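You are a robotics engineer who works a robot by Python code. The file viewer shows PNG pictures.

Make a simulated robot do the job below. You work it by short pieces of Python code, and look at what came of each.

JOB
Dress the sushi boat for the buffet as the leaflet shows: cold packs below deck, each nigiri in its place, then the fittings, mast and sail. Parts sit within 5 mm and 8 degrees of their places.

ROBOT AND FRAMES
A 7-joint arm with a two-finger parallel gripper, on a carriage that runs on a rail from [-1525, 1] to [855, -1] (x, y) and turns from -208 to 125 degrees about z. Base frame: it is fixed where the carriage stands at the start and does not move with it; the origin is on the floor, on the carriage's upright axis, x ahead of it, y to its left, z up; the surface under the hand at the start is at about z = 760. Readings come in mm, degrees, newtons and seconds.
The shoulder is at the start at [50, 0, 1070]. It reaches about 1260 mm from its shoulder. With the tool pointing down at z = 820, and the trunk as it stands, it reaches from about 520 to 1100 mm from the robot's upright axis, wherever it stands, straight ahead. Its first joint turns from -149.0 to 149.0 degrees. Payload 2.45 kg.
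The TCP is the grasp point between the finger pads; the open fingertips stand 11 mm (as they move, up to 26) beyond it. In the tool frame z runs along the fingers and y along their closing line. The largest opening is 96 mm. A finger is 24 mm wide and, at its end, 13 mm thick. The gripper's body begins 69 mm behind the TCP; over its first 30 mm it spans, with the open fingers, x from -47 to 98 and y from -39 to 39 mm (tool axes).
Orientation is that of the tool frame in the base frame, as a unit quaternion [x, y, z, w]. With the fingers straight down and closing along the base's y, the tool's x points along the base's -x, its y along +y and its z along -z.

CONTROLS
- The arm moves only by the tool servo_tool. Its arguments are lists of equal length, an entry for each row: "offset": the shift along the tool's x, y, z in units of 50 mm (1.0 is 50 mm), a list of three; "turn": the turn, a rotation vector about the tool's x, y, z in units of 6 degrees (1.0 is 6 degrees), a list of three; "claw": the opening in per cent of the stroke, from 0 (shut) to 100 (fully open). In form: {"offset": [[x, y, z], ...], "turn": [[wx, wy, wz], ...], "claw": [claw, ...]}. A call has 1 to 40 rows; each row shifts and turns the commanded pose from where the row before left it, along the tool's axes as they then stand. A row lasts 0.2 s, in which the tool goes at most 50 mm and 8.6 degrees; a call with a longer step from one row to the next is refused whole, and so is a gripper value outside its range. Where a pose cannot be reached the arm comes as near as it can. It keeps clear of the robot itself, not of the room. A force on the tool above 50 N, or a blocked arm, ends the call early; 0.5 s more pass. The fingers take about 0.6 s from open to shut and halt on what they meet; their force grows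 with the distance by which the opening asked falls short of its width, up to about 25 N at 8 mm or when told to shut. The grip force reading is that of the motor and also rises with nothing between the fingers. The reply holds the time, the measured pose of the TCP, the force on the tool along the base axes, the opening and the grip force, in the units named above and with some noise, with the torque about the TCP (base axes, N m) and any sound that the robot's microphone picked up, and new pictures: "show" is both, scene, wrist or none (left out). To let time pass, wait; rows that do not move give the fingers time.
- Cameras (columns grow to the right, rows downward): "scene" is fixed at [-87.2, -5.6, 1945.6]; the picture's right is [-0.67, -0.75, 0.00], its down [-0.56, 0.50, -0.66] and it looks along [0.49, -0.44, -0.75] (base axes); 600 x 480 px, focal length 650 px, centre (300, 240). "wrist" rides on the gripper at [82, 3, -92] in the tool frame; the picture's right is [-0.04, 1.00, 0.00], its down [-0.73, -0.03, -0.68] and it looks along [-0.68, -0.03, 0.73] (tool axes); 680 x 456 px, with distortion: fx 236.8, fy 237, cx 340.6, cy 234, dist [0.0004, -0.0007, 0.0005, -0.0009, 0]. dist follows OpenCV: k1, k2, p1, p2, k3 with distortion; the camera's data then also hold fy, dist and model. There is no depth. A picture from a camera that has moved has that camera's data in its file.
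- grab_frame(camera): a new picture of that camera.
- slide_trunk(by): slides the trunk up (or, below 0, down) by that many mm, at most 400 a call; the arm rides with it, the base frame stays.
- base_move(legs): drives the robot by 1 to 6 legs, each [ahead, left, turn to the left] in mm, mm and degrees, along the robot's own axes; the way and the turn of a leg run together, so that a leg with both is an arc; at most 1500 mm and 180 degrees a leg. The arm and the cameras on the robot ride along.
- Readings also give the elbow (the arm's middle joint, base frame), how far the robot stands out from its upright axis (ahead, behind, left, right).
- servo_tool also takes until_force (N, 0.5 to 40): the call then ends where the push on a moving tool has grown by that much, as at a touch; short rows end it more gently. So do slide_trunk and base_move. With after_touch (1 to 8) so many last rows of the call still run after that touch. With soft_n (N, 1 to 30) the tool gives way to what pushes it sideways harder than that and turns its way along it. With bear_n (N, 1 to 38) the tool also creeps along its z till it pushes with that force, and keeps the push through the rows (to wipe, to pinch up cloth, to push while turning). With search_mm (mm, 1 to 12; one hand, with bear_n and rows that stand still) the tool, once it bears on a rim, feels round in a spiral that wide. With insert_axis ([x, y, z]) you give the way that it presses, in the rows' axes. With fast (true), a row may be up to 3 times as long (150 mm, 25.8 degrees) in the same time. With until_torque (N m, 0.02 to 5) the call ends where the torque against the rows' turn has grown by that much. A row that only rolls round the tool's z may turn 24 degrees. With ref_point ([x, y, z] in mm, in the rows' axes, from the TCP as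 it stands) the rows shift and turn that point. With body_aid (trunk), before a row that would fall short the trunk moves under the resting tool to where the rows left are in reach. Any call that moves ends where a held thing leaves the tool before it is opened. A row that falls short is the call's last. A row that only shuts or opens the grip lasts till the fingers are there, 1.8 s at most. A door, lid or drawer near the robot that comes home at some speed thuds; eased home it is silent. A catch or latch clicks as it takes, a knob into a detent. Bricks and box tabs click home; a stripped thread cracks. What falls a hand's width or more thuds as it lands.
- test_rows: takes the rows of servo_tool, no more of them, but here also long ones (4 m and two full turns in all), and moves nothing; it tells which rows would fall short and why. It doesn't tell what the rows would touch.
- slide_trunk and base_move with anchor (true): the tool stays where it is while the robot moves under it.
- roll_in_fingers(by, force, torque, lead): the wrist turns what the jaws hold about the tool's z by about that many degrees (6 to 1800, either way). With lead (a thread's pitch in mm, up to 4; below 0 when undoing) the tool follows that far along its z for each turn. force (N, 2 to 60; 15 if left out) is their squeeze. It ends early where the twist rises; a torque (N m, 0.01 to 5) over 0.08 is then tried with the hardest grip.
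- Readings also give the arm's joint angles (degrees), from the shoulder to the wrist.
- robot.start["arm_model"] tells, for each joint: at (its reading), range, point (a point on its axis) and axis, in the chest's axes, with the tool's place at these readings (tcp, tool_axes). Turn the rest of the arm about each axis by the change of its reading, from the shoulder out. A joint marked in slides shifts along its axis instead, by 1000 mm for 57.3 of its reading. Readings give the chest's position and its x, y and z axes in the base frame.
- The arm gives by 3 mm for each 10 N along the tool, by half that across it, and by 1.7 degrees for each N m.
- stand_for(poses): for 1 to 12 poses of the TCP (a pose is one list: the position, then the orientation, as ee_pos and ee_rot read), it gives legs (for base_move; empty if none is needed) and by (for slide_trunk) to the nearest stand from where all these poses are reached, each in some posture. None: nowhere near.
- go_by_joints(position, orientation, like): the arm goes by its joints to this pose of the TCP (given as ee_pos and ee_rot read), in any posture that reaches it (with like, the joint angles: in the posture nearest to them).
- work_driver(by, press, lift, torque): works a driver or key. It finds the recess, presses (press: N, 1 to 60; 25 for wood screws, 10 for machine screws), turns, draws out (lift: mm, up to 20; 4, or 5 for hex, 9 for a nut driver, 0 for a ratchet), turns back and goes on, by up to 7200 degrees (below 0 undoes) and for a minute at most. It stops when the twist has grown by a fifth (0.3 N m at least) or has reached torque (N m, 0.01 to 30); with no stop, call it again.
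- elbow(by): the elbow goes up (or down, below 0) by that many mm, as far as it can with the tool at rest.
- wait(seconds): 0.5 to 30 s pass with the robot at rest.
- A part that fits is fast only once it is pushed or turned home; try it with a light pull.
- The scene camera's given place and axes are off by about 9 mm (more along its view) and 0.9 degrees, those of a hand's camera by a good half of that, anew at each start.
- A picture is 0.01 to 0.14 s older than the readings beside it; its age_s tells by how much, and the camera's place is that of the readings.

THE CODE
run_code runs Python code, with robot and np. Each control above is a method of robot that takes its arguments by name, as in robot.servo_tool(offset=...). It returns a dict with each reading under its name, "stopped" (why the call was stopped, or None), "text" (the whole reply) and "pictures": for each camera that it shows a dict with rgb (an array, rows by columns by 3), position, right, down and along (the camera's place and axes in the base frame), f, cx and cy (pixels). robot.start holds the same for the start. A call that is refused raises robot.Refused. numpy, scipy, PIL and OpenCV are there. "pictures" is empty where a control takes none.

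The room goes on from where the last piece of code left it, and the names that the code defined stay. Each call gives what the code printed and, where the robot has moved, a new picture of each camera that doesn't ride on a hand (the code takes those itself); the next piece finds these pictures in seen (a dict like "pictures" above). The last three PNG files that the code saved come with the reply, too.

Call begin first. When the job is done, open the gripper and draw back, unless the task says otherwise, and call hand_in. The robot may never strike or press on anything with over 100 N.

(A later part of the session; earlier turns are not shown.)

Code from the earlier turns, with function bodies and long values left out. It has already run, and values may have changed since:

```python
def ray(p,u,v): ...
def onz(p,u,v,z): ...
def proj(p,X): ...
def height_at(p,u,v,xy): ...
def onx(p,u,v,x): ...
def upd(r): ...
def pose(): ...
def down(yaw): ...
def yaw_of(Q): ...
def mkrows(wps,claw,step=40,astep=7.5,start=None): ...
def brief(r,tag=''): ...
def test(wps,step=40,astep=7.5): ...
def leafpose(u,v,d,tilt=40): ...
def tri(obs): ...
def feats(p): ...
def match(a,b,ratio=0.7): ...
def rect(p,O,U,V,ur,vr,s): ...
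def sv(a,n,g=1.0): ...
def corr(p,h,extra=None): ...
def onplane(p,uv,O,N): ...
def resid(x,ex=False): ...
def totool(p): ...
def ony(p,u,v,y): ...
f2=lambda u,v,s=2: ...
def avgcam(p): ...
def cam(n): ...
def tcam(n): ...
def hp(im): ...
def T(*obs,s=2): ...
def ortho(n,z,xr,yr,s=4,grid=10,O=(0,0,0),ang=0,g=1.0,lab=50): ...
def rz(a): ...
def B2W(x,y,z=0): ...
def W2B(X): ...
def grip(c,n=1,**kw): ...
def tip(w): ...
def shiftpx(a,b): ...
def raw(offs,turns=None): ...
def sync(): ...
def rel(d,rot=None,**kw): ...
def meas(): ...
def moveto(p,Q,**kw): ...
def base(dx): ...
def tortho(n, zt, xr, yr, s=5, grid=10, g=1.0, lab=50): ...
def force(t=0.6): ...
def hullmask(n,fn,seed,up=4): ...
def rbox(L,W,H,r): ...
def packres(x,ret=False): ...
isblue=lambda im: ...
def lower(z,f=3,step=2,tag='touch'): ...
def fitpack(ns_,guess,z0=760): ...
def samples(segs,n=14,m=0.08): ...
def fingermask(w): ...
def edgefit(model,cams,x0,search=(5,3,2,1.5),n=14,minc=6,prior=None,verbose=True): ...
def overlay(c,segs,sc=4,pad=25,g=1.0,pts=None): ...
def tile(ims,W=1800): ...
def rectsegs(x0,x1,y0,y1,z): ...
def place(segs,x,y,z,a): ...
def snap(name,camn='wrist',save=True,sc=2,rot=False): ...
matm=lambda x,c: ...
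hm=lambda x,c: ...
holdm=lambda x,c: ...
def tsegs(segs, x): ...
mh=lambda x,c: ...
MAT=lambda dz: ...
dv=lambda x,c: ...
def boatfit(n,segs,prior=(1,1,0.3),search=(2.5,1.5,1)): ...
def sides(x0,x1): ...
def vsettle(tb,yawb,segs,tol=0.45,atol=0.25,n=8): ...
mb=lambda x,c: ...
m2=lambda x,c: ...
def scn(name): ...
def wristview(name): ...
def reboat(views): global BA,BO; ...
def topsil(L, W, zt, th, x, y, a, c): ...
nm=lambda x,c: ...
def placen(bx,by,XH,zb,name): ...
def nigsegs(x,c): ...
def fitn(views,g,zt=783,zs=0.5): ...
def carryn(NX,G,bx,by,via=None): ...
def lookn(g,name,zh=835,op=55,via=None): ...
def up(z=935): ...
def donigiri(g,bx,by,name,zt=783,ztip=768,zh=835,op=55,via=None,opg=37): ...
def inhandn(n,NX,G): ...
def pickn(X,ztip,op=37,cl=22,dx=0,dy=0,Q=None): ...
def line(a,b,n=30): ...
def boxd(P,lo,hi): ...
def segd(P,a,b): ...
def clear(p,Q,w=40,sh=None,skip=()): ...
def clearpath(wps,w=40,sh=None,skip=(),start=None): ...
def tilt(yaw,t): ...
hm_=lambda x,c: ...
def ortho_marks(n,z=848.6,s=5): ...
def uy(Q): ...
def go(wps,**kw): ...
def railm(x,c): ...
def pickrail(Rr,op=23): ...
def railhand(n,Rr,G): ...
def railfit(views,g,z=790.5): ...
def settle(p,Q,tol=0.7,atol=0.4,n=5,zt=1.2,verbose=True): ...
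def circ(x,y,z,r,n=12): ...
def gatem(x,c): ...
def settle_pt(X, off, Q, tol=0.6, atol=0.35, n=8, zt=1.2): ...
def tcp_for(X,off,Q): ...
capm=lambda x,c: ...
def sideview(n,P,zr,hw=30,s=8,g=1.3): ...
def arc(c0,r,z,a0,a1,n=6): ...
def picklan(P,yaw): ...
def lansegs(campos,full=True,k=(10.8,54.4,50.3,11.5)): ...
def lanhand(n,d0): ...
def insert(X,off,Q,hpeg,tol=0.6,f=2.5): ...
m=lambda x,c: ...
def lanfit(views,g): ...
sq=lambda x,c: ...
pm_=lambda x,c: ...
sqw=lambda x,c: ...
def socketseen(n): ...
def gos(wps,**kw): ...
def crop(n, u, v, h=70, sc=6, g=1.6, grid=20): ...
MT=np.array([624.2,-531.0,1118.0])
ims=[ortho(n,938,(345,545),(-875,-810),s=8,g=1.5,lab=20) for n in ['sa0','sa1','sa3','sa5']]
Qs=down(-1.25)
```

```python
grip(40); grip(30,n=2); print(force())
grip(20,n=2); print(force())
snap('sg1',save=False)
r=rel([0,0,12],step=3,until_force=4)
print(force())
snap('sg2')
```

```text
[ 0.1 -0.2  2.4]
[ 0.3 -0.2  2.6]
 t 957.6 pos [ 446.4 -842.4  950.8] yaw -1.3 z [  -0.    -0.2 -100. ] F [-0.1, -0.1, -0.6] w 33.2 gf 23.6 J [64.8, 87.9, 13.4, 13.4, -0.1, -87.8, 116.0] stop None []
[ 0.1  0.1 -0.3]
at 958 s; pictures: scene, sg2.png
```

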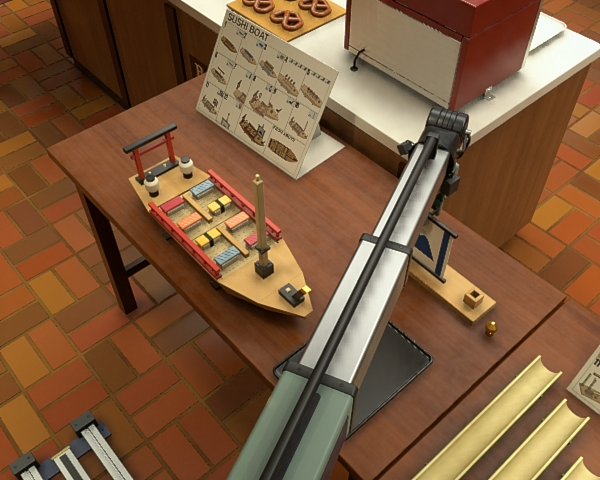

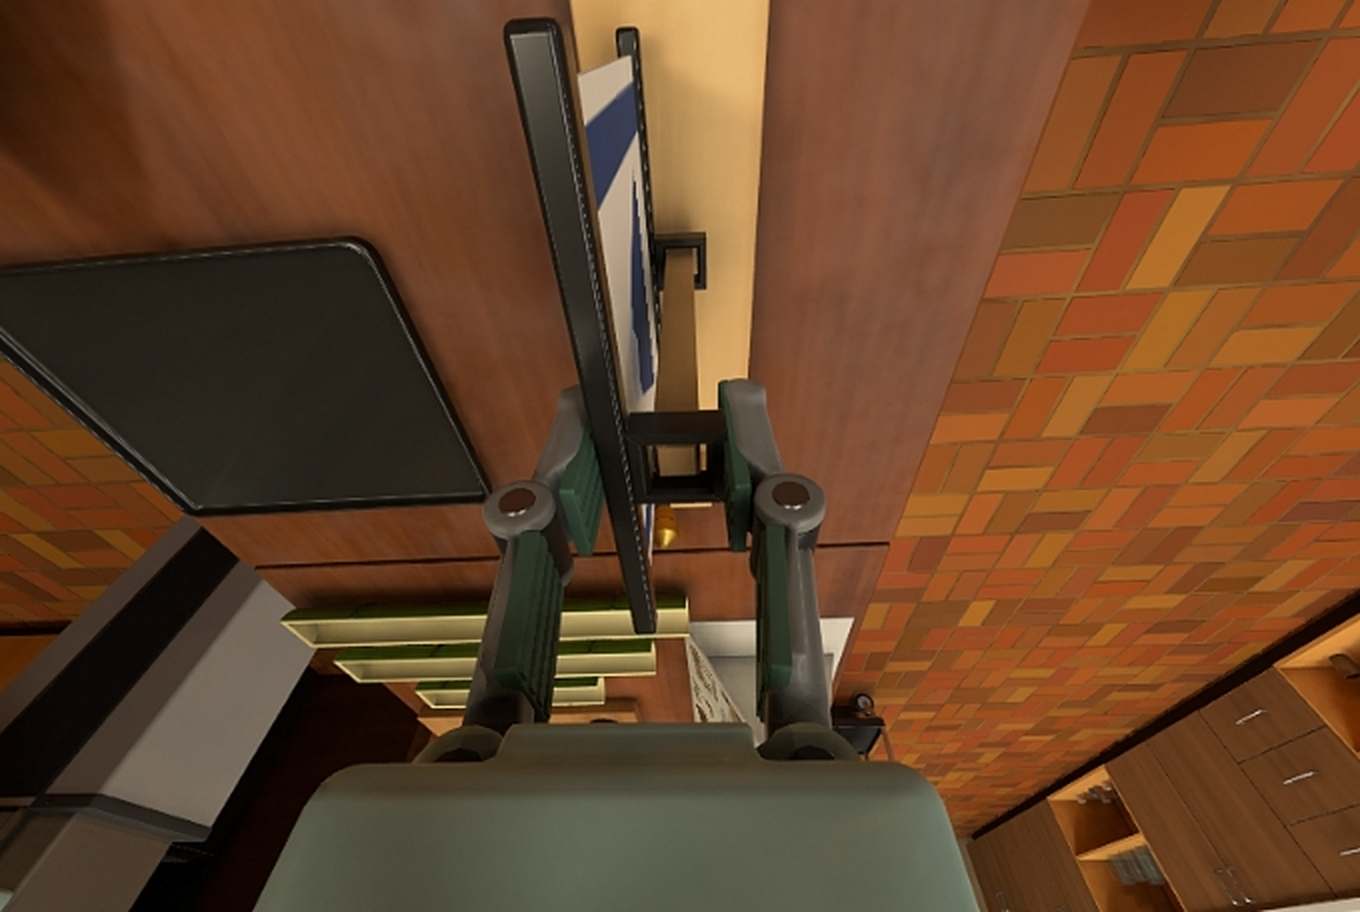

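```python
for z in [990,1030,1070,1120]:
    p,Q=meas()
    e=np.array([444.4,-842.6])-p[:2]
    e=np.clip(e*0.7,-1,1)
    r=rel([e[0],e[1],z-p[2]],step=5,until_force=3)
    print(meas()[0],force())
    if r['stopped']: print(r['stopped']); break
snap('sg3')
```

```text
t 960.3 pos [ 443.8 -842.5  988.5] yaw -1.3 z [  -0.    -0.2 -100. ] F [-0.4, 1.2, -1.1] w 33.2 gf 24.0 J [64.9, 90.3, 13.3, 13.3, -0.1, -90.1, 115.9] stop None []
[ 443.4 -842.9  988.1] [ 0.2 -0.  -0.2]
 t 963.2 pos [ 444.1 -844.1 1030.5] yaw -1.3 z [  -0.    -0.2 -100. ] F [-0.1, 1.0, -0.7] w 33.2 gf 23.8 J [64.9, 92.9, 13.4, 13.4, -0.1, -92.7, 115.9] stop None []
[ 443.6 -843.9 1030.7] [-0.   0.2 -0.3]
 t 965.9 pos [ 445. -842. 1071.] yaw -1.3 z [  -0.    -0.2 -100. ] F [-0.6, 0.2, 0.1] w 33.2 gf 24.1 J [64.8, 95.3, 13.4, 13.4, -0.1, -95.2, 116.0] stop None []
[ 444.9 -842.6 1070. ] [ 0.2 -0.4 -0.3]
 t 969.3 pos [ 444.8 -842.6 1120. ] yaw -1.3 z [  -0.    -0.2 -100. ] F [0.1, 0.2, 0.1] w 33.2 gf 23.7 J [64.9, 98.4, 13.6, 13.6, -0.1, -98.2, 115.9] stop None []
[ 444.6 -842.7 1120.4] [ 0.1 -0.2 -0.3]
at 970 s; pictures: scene, sg3.png
```

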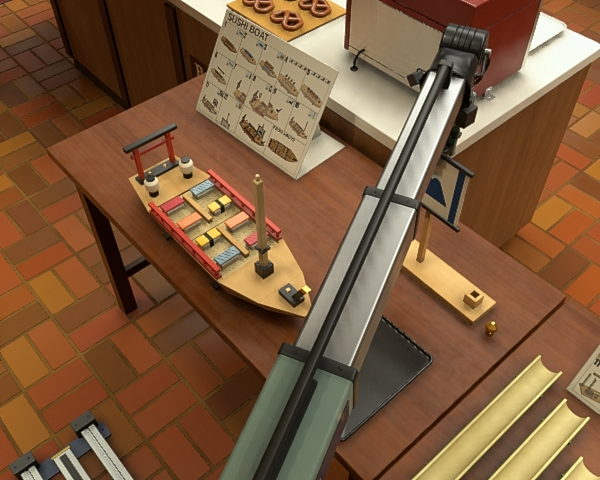

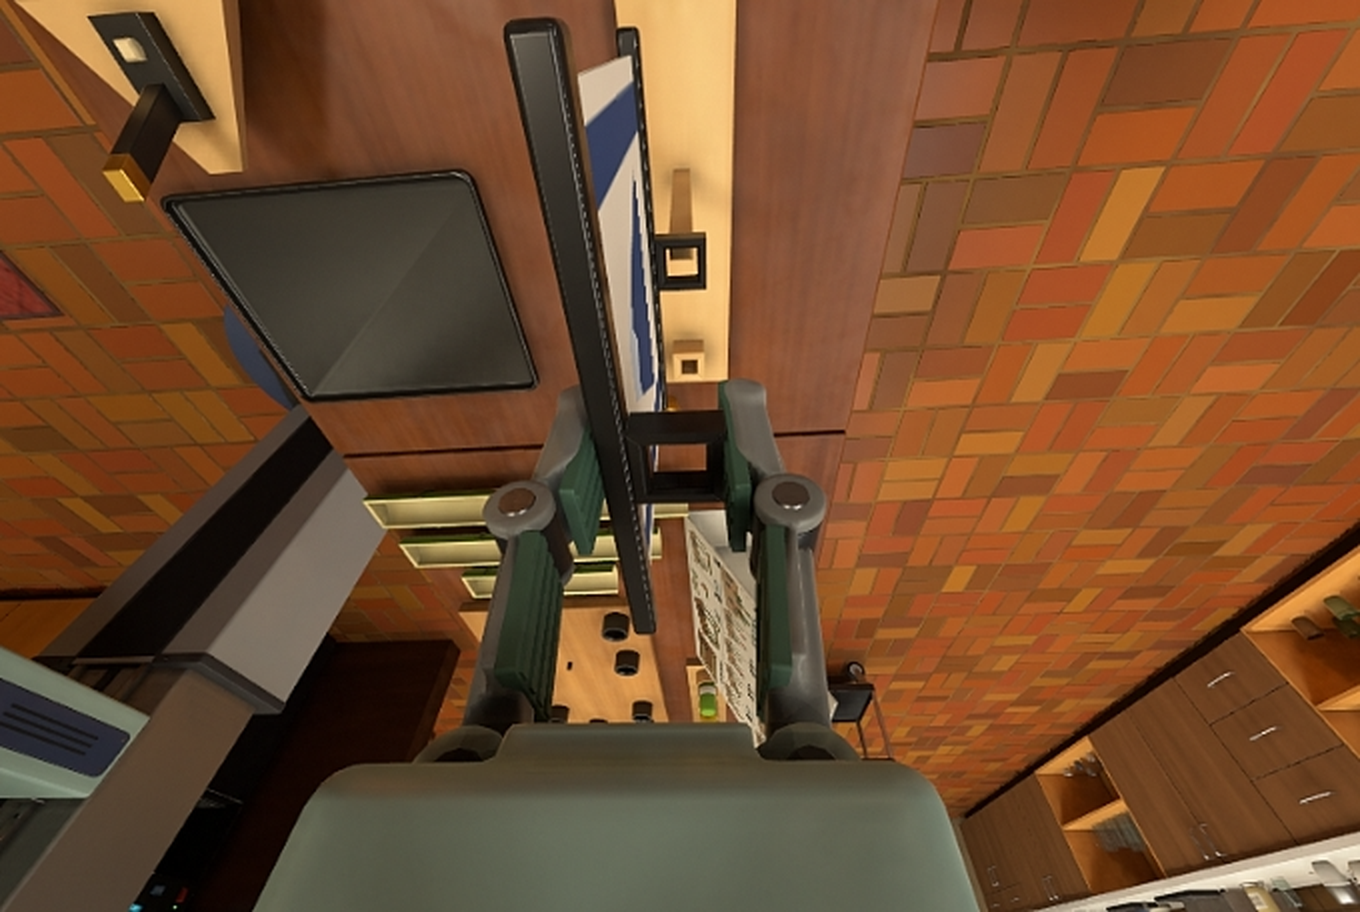

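```python
print('low ring -x-y top',T(('sa0',708,234),('sa2',707.5,222),('sa1',682,239)))
print('low ring +x-y bottom',T(('sa0',708,185.5),('sa2',708,166.5),('sa4',698.3,102.5),('sa1',648.5,215.5)))
a=tortho('sg3',150.4,(-25,25),(-25,25),s=14,g=1.5,lab=10)
b=tortho('sg0',150.4,(-25,25),(-25,25),s=14,g=1.5,lab=10)
c=tortho('sg3',0.4,(-25,25),(-25,25),s=14,g=2.2,lab=10)
d=tortho('sg3',160.4,(-25,25),(-25,25),s=14,g=1.5,lab=10)
sv(tile([a,b,c,d],W=1400),'tg')
```

```text
low ring -x-y top (array([ 431.1, -859.4,  784.8]), [0.46, 0.18, 0.35])
low ring +x-y bottom (array([ 456. , -859.8,  777.5]), [0.5, 0.73, 0.28, 0.83])
at 970 s; pictures: tg.png
```

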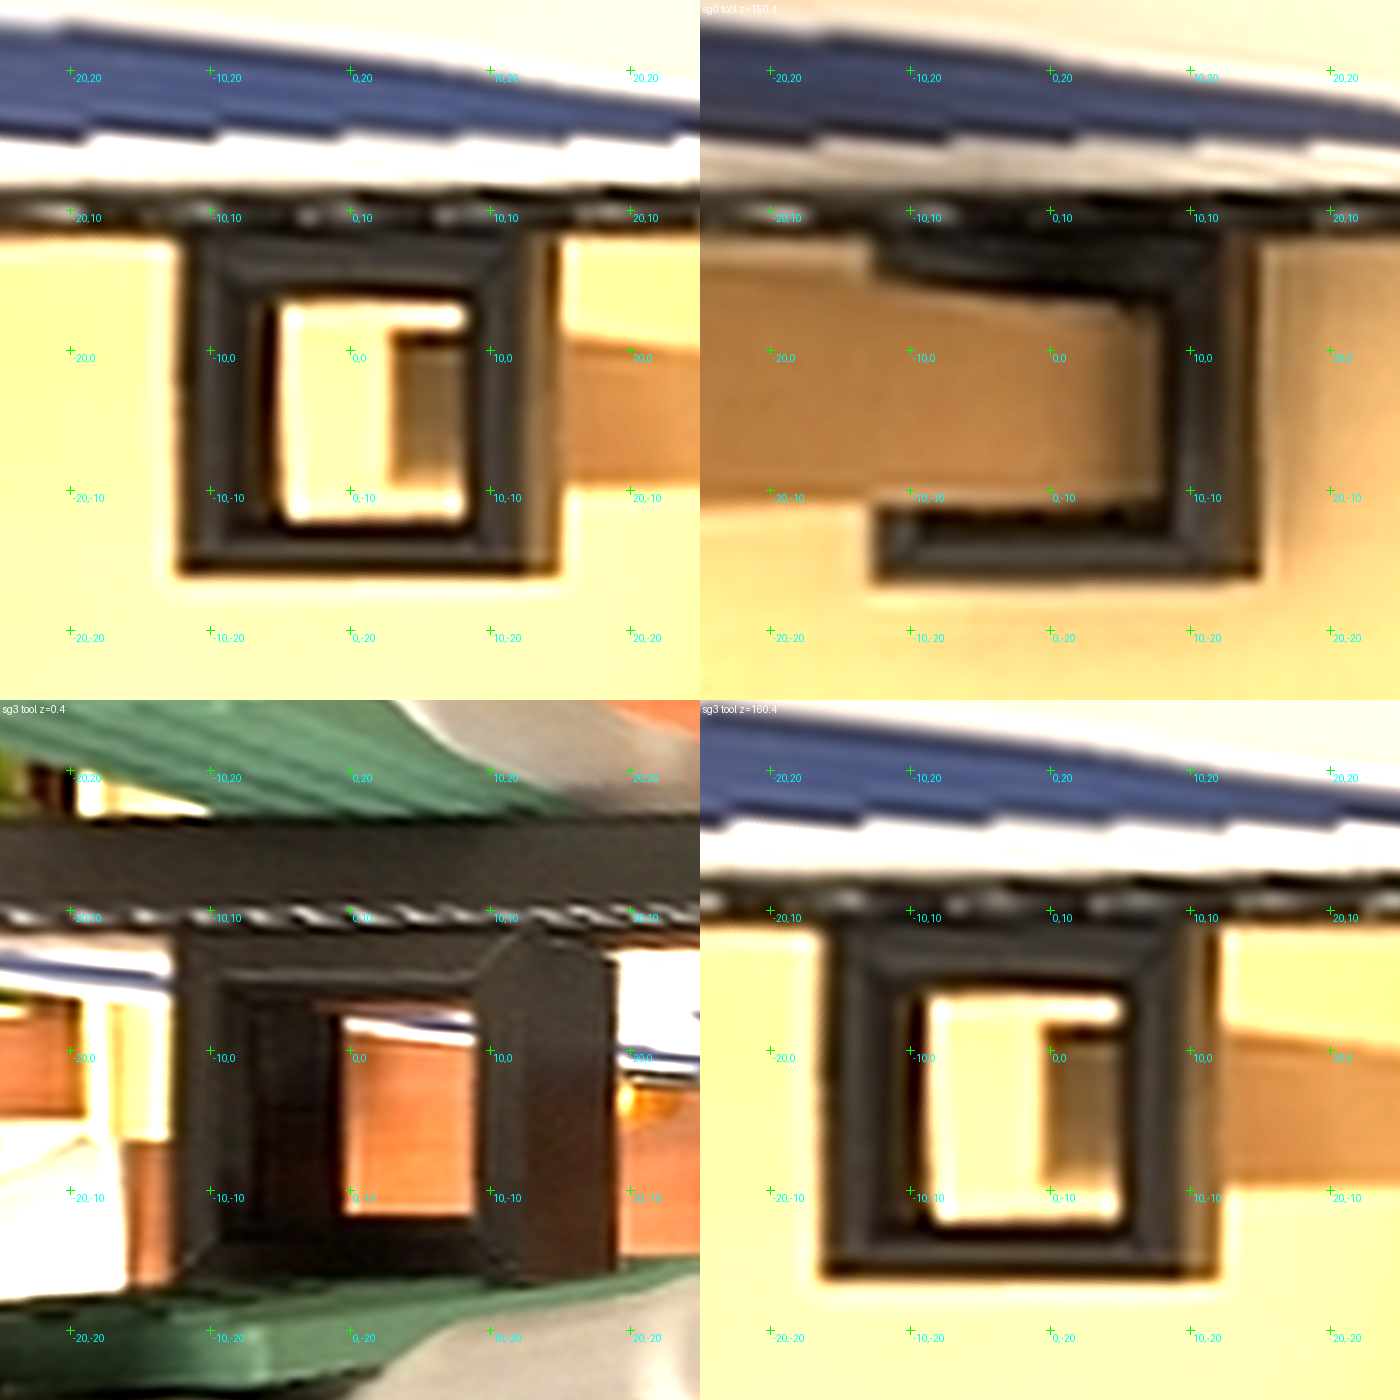

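```python
offS=np.array([0,-3.9,-160.4])
Qm=down(-0.3)
P=tcp_for(MT+[0,0,20],offS,Qm); print(P)
r=gos([([470,-790,1200],down(-1)),([520,-700,P[2]],Qm),(P,Qm)],step=20)
if r: 
    settle_pt(MT+[0,0,20],offS,Qm)
    snap('sp0')
```

```text
[ 624.2 -527.1 1298.4]
 t 975.2 pos [ 624.5 -526.8 1298.7] yaw -0.6 z [  -0.2    0.  -100. ] F [-0.3, -0.2, -0.6] w 33.2 gf 24.0 J [42.4, 112.1, 10.7, 10.7, -0.1, -112.2, 137.6] stop None []
settled pt 0 err [-0.3  0.2  0.1] [-0.02, -0.1, 0.22]
at 975 s; pictures: scene, sp0.png
```

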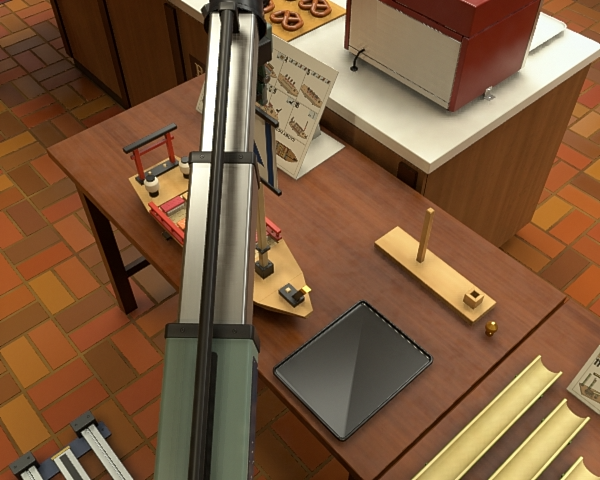

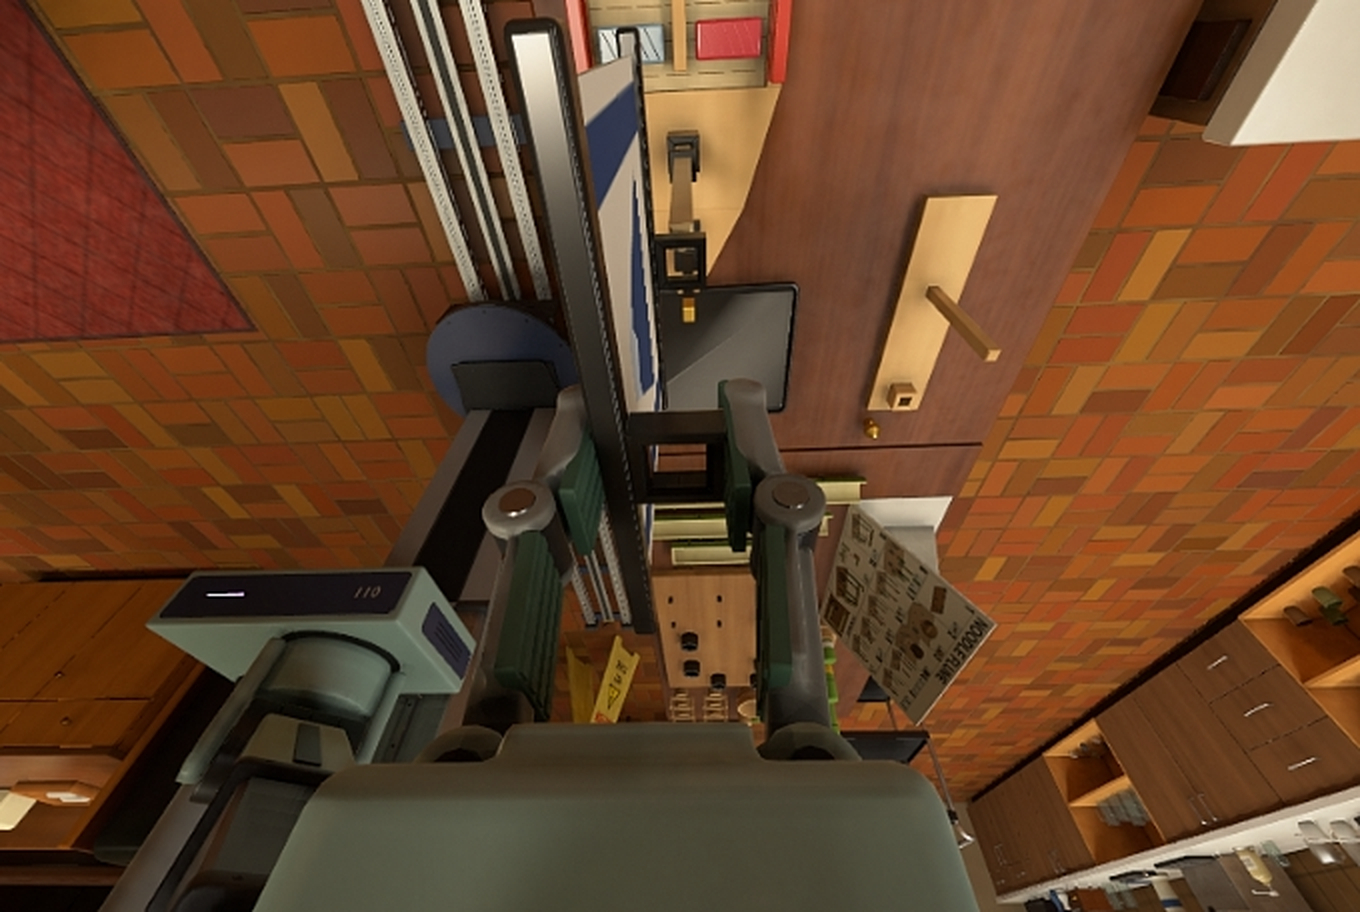

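```python
def look_ring(n):
    snap(n,save=False)
    p,Q=meas()
    zt=p[2]-1104
    a=tortho(n,zt,(-22,28),(-25,20),s=14,g=1.3,lab=10)
    b=tortho(n,153,(-22,28),(-25,20),s=14,g=1.3,lab=10)
    c=tortho(n,p[2]-1118,(-22,28),(-25,20),s=14,g=1.3,lab=10)
    return [a,b,c]
A=look_ring('sp1')
lower(1110+160.4,f=1.5,step=2)
settle_pt(np.array([MT[0],MT[1],1110]),offS,Qm)
B=look_ring('sp2')
print(meas()[0],force())
sv(tile([A[0],B[0],B[1],B[2]],W=1400),'tg')
```

```text
lower -> [ 625.  -528.3 1270. ] F [ 0.4 -0.  -0.4] free
settled pt 3 err [ 0.2 -0.6 -0.1] [-0.12, -0.11, 0.17]
[ 624.4 -526.9 1270.5] [-0.2  0.2 -0.1]
at 981 s; pictures: scene, tg.png
```

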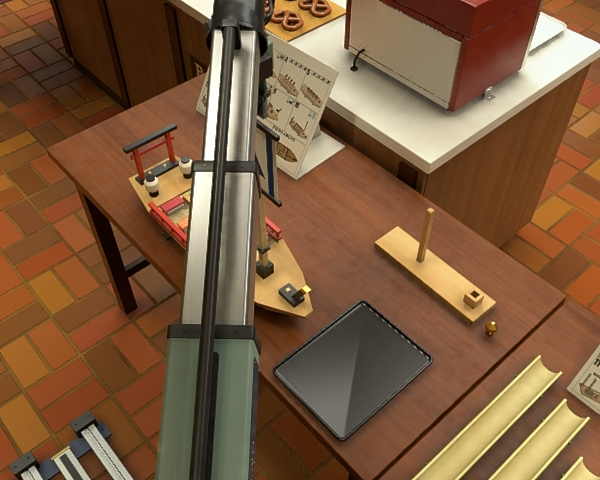

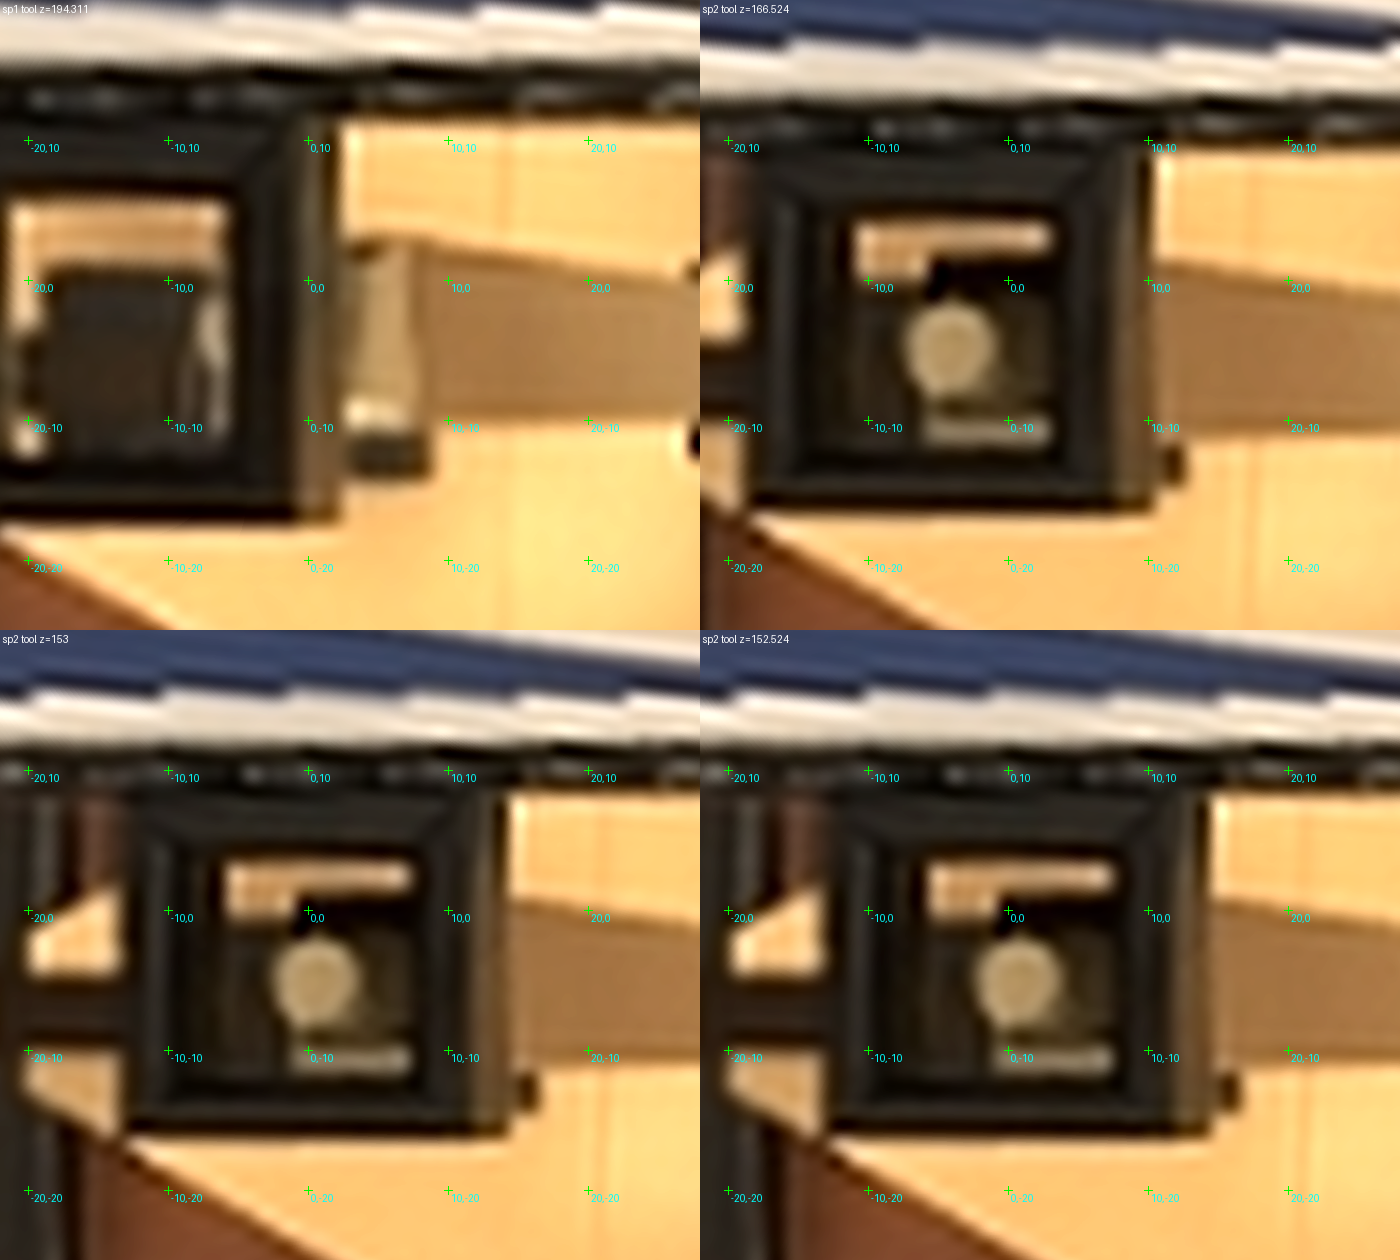

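```python
MT2=np.array([624.8,-531.8])
settle_pt(np.array([MT2[0],MT2[1],1110]),offS,Qm,tol=0.5)
B=look_ring('sp3')
lower(1085+160.4,f=1.5,step=1.5)
print(meas()[0],force())
snap('sp4',save=False)
c=tortho('sp4',153,(-22,28),(-25,20),s=14,g=1.3,lab=10)
sv(tile([B[2],c],W=1400),'tg')
```

```text
settled pt 4 err [-0.1 -0.   0. ] [-0.02, -0.11, -0.23]
  lower -> [ 625.7 -527.9 1244.1] F [ 0.   0.4 -0.2] free
[ 625.7 -527.9 1244.1] [-0.2  0.1 -0.3]
at 988 s; pictures: scene, tg.png
```

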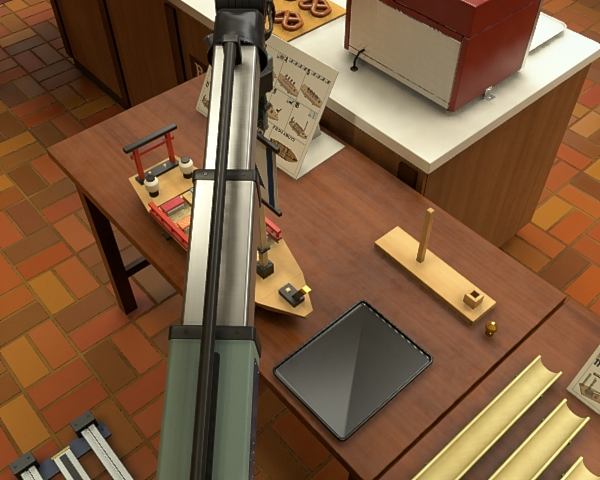

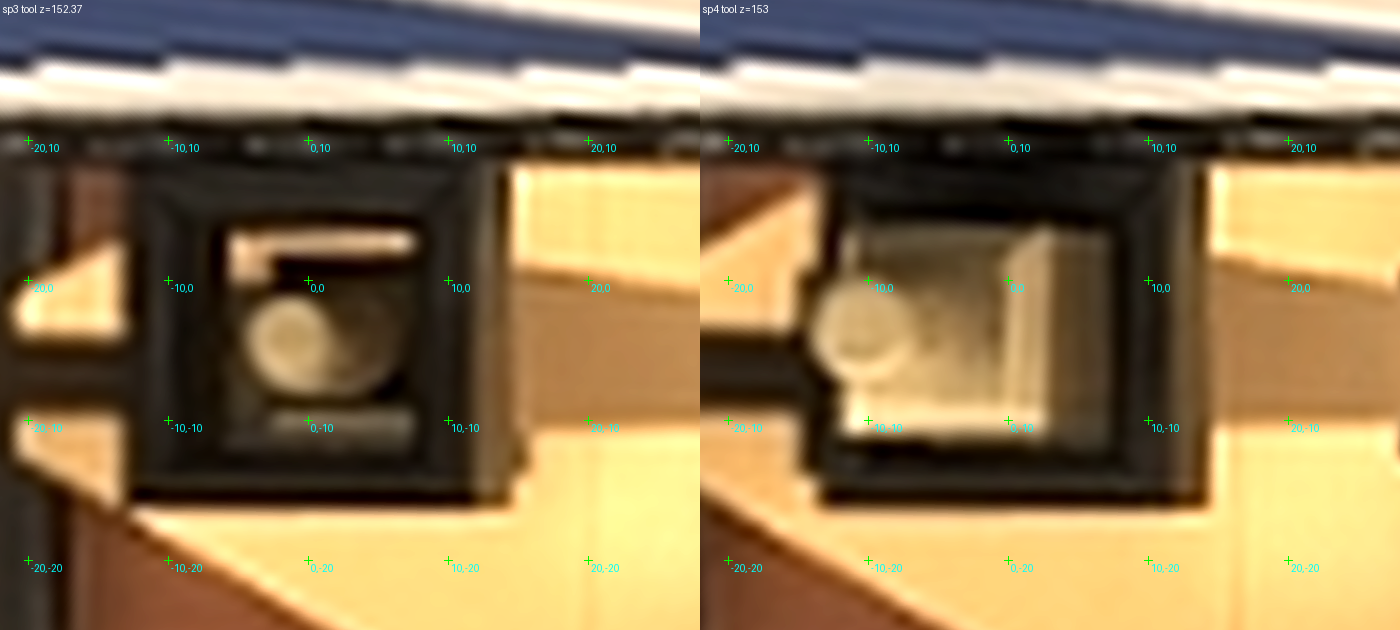

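```python
tx=np.array([624.4,-527.7])
for z in [1205,1165,1136]:
    p,Q=meas()
    e=np.clip((tx-p[:2])*0.7,-1,1)
    r=rel([e[0],e[1],z-p[2]],step=4,until_force=1.5)
    print(meas()[0],force())
    if r['stopped']: print(r['stopped']); break
snap('sp5')
p,Q=meas()
a=tortho('sp5',p[2]-1118,(-22,38),(-25,20),s=12,g=1.3,lab=10)
b=tortho('sp5',p[2]-1104,(-22,38),(-25,20),s=12,g=1.3,lab=10)
sv(tile([a,b],W=1500),'tg')
```

```text
t 990.4 pos [ 625.6 -527.3 1207.3] yaw -0.3 z [  -0.    -0.2 -100. ] F [0.4, 0.4, -0.6] w 33.2 gf 24.1 J [42.4, 106.0, 9.8, 9.8, 0.0, -105.9, 137.2] stop None []
[ 625.5 -527.2 1206.9] [-0.1 -0.5 -0.3]
 t 993.6 pos [ 622.8 -527.2 1164. ] yaw -0.3 z [  -0.    -0.2 -100. ] F [0.8, 0.3, -0.2] w 33.2 gf 24.3 J [42.5, 103.1, 9.5, 9.5, 0.0, -103.1, 137.1] stop None []
[ 623.  -527.7 1164.3] [ 0.1 -0.2 -0.7]
 t 996.3 pos [ 625.2 -528.7 1136. ] yaw -0.3 z [  -0.    -0.2 -100. ] F [0.4, -0.7, -0.6] w 33.2 gf 23.7 J [42.5, 101.2, 9.4, 9.4, 0.0, -101.1, 137.1] stop None []
[ 624.9 -528.5 1136. ] [ 0.3  0.1 -0.6]
at 997 s; pictures: scene, sp5.png, tg.png
```

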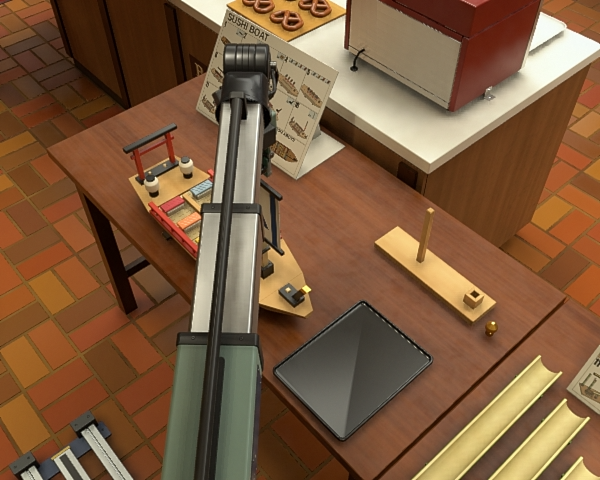

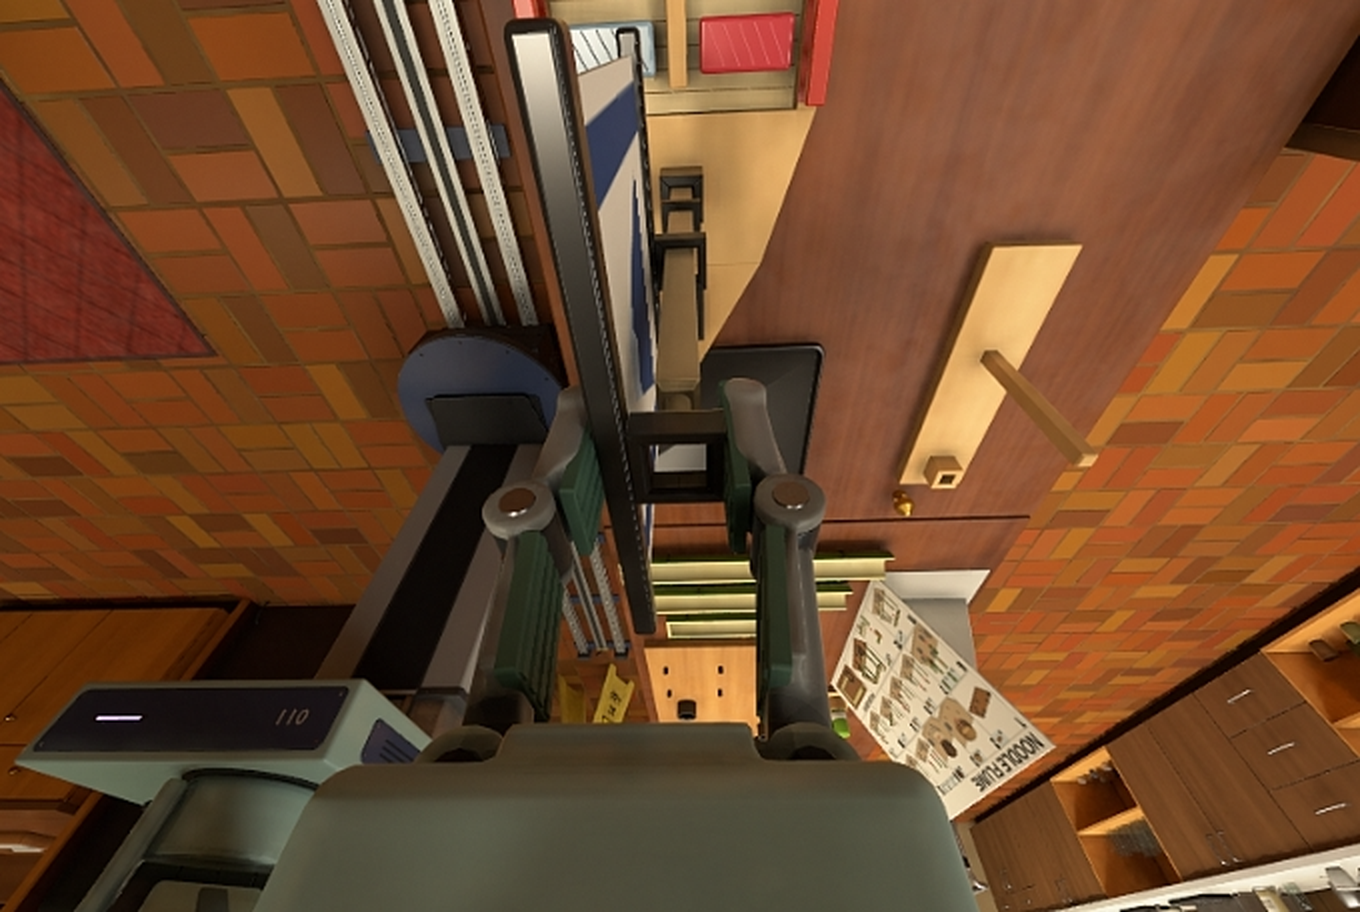

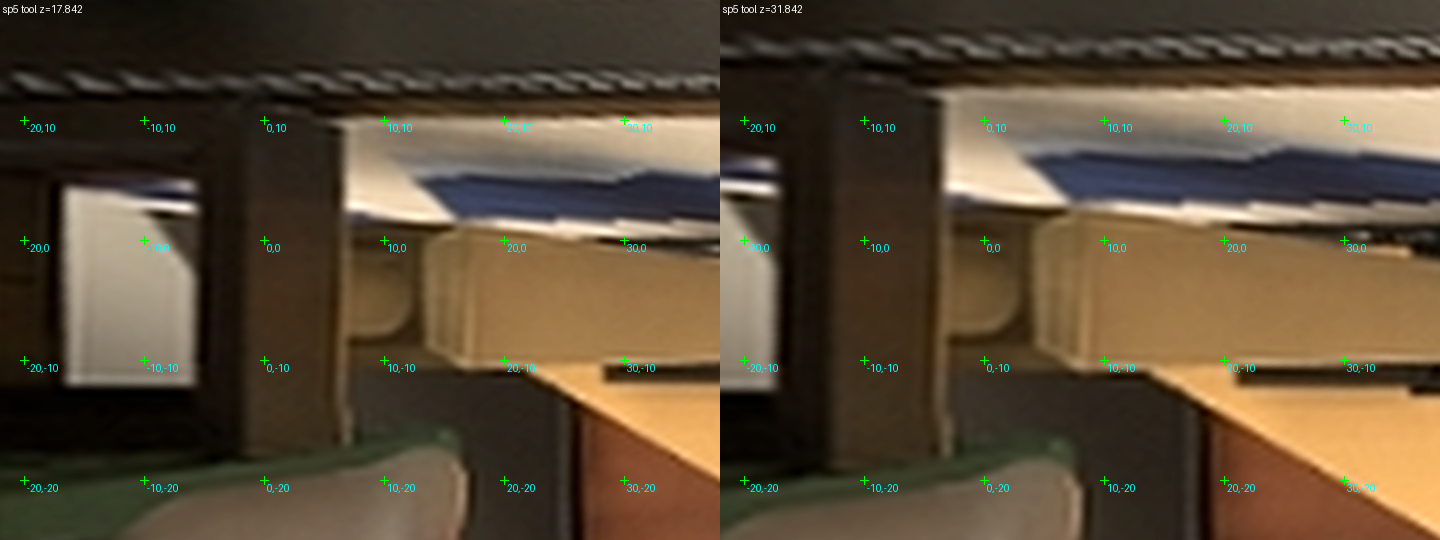

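```python
lower(1105,f=1.5,step=2); print(meas()[0],force())
p,Q=meas()
if p[2]<1108:
    e=np.clip((np.array([624.3,-527.9])-p[:2])*0.7,-1,1)
    r=rel([e[0],e[1],1082-p[2]],step=3,until_force=1.5)
    print(meas()[0],force())
snap('sp6')
```

```text
lower -> [ 624.8 -527.1 1103.5] F [ 0.5  0.4 -0.7] free
[ 624.8 -527.1 1103.5] [ 0.2 -0.1 -0.7]
 t 1003.7 pos [ 626.6 -529.1 1082.4] yaw -0.3 z [  -0.    -0.2 -100. ] F [0.3, -0.4, -0.1] w 33.2 gf 23.7 J [42.5, 97.2, 9.2, 9.2, 0.0, -97.1, 137.1] stop None []
[ 625.9 -529.3 1082.2] [ 0.1  0.  -0.3]
at 1004 s; pictures: scene, sp6.png
```

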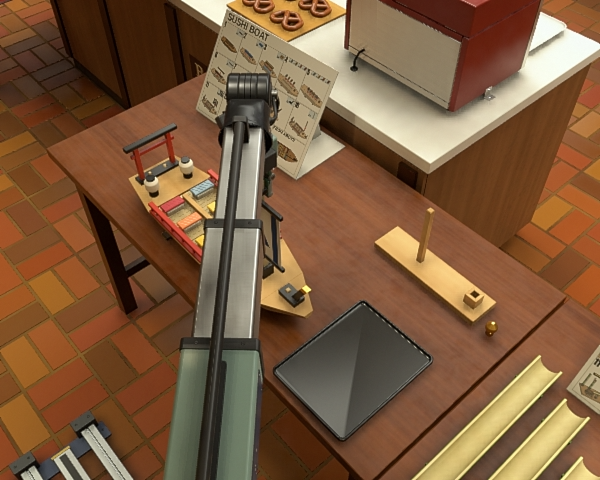

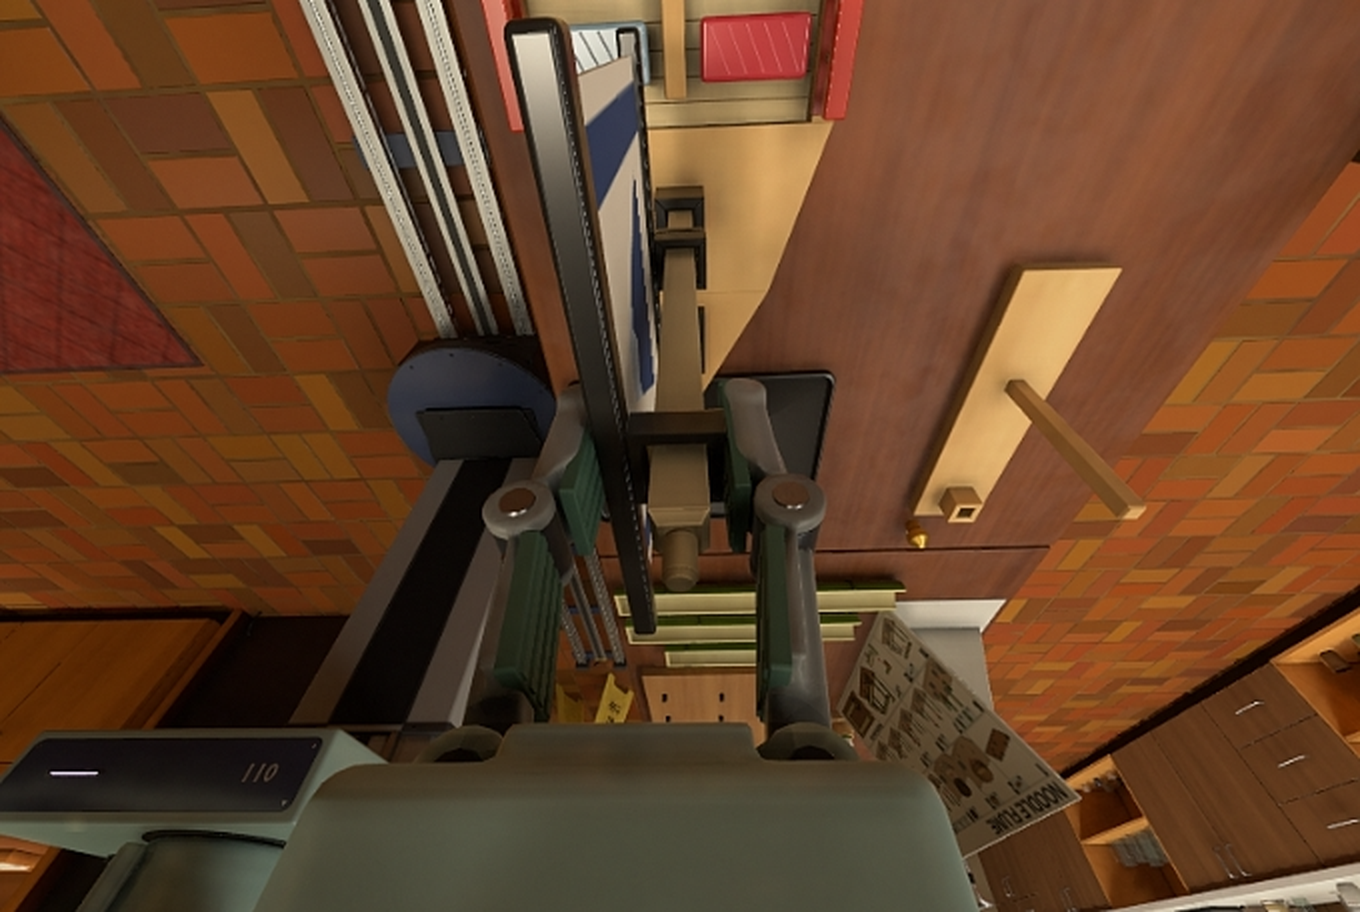

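```python
settle(np.array([624.2,-528.0,1080]),Qm,tol=0.6)
lower(1068,f=2,step=1)
print(meas()[0],force())
snap('sp7')
```

```text
settled 3 [ 624.1 -527.6 1080.4] err [ 0.1 -0.4 -0.4] [0.12, 0.02, -0.07]
touch t 1008.0 pos [ 624.4 -527.8 1075.8] yaw -0.3 z [   0.   -0. -100.] F [-0.1, -0.1, 0.4] w 33.2 gf 23.6 J [42.4, 96.7, 9.1, 9.1, 0.0, -96.7, 137.2] stop stopped in row 9: the force on the tool changed by as much as was asked; the commanded pose now lies on the row's line, as far along as the tool got []
  lower -> [ 625.2 -527.6 1074.8] F [-0.4  0.5  0.2] stopped
[ 625.2 -527.6 1074.8] [ 0.1 -0.1 -0.1]
at 1009 s; pictures: scene, sp7.png
```

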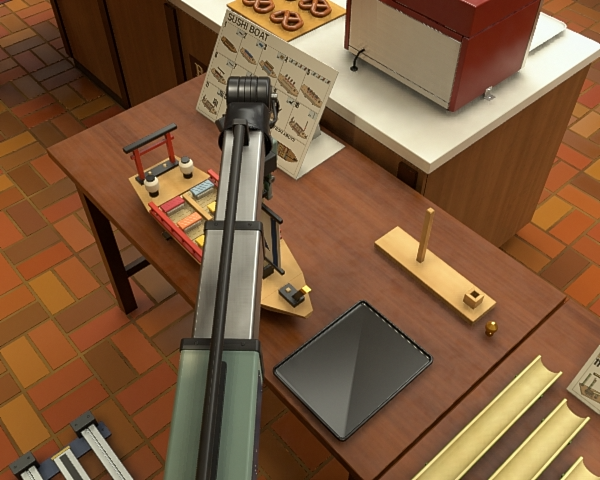

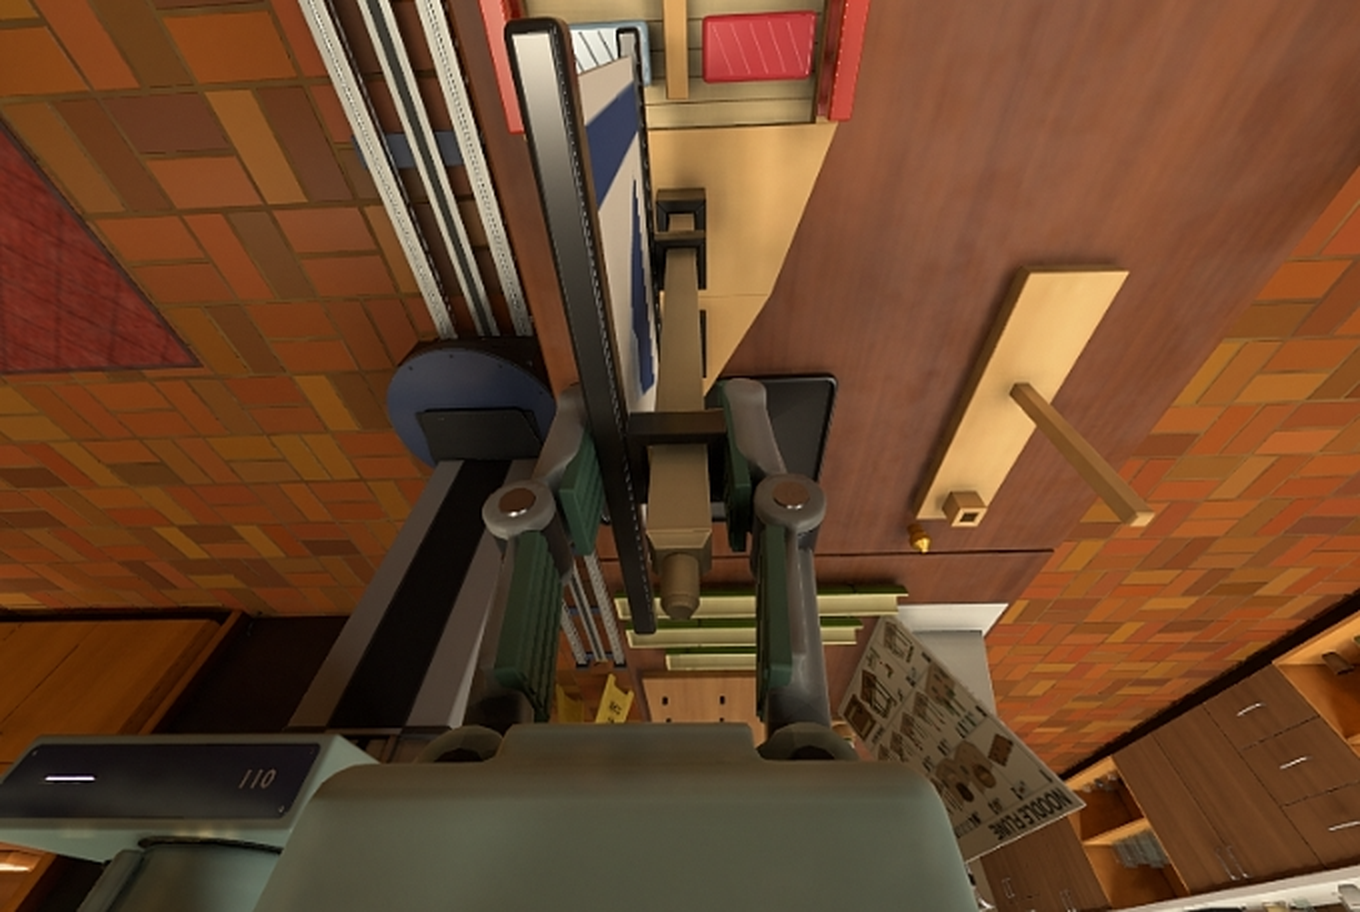

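```python
grip(32,n=2); grip(40,n=2); grip(62,n=2); print(force())
snap('sp8')
r=rel([0,0,95],step=10,until_force=3)
snap('sp9')
```

```text
[-0.1  0.5 -0.2]
 t 1016.6 pos [ 623.9 -527.5 1170.8] yaw -0.3 z [   0.   -0. -100.] F [-0.1, -0.1, 0.9] w 59.8 gf 0.0 J [42.5, 103.6, 9.6, 9.6, 0.0, -103.6, 137.1] stop None []
at 1017 s; pictures: scene, sp8.png, sp9.png
```

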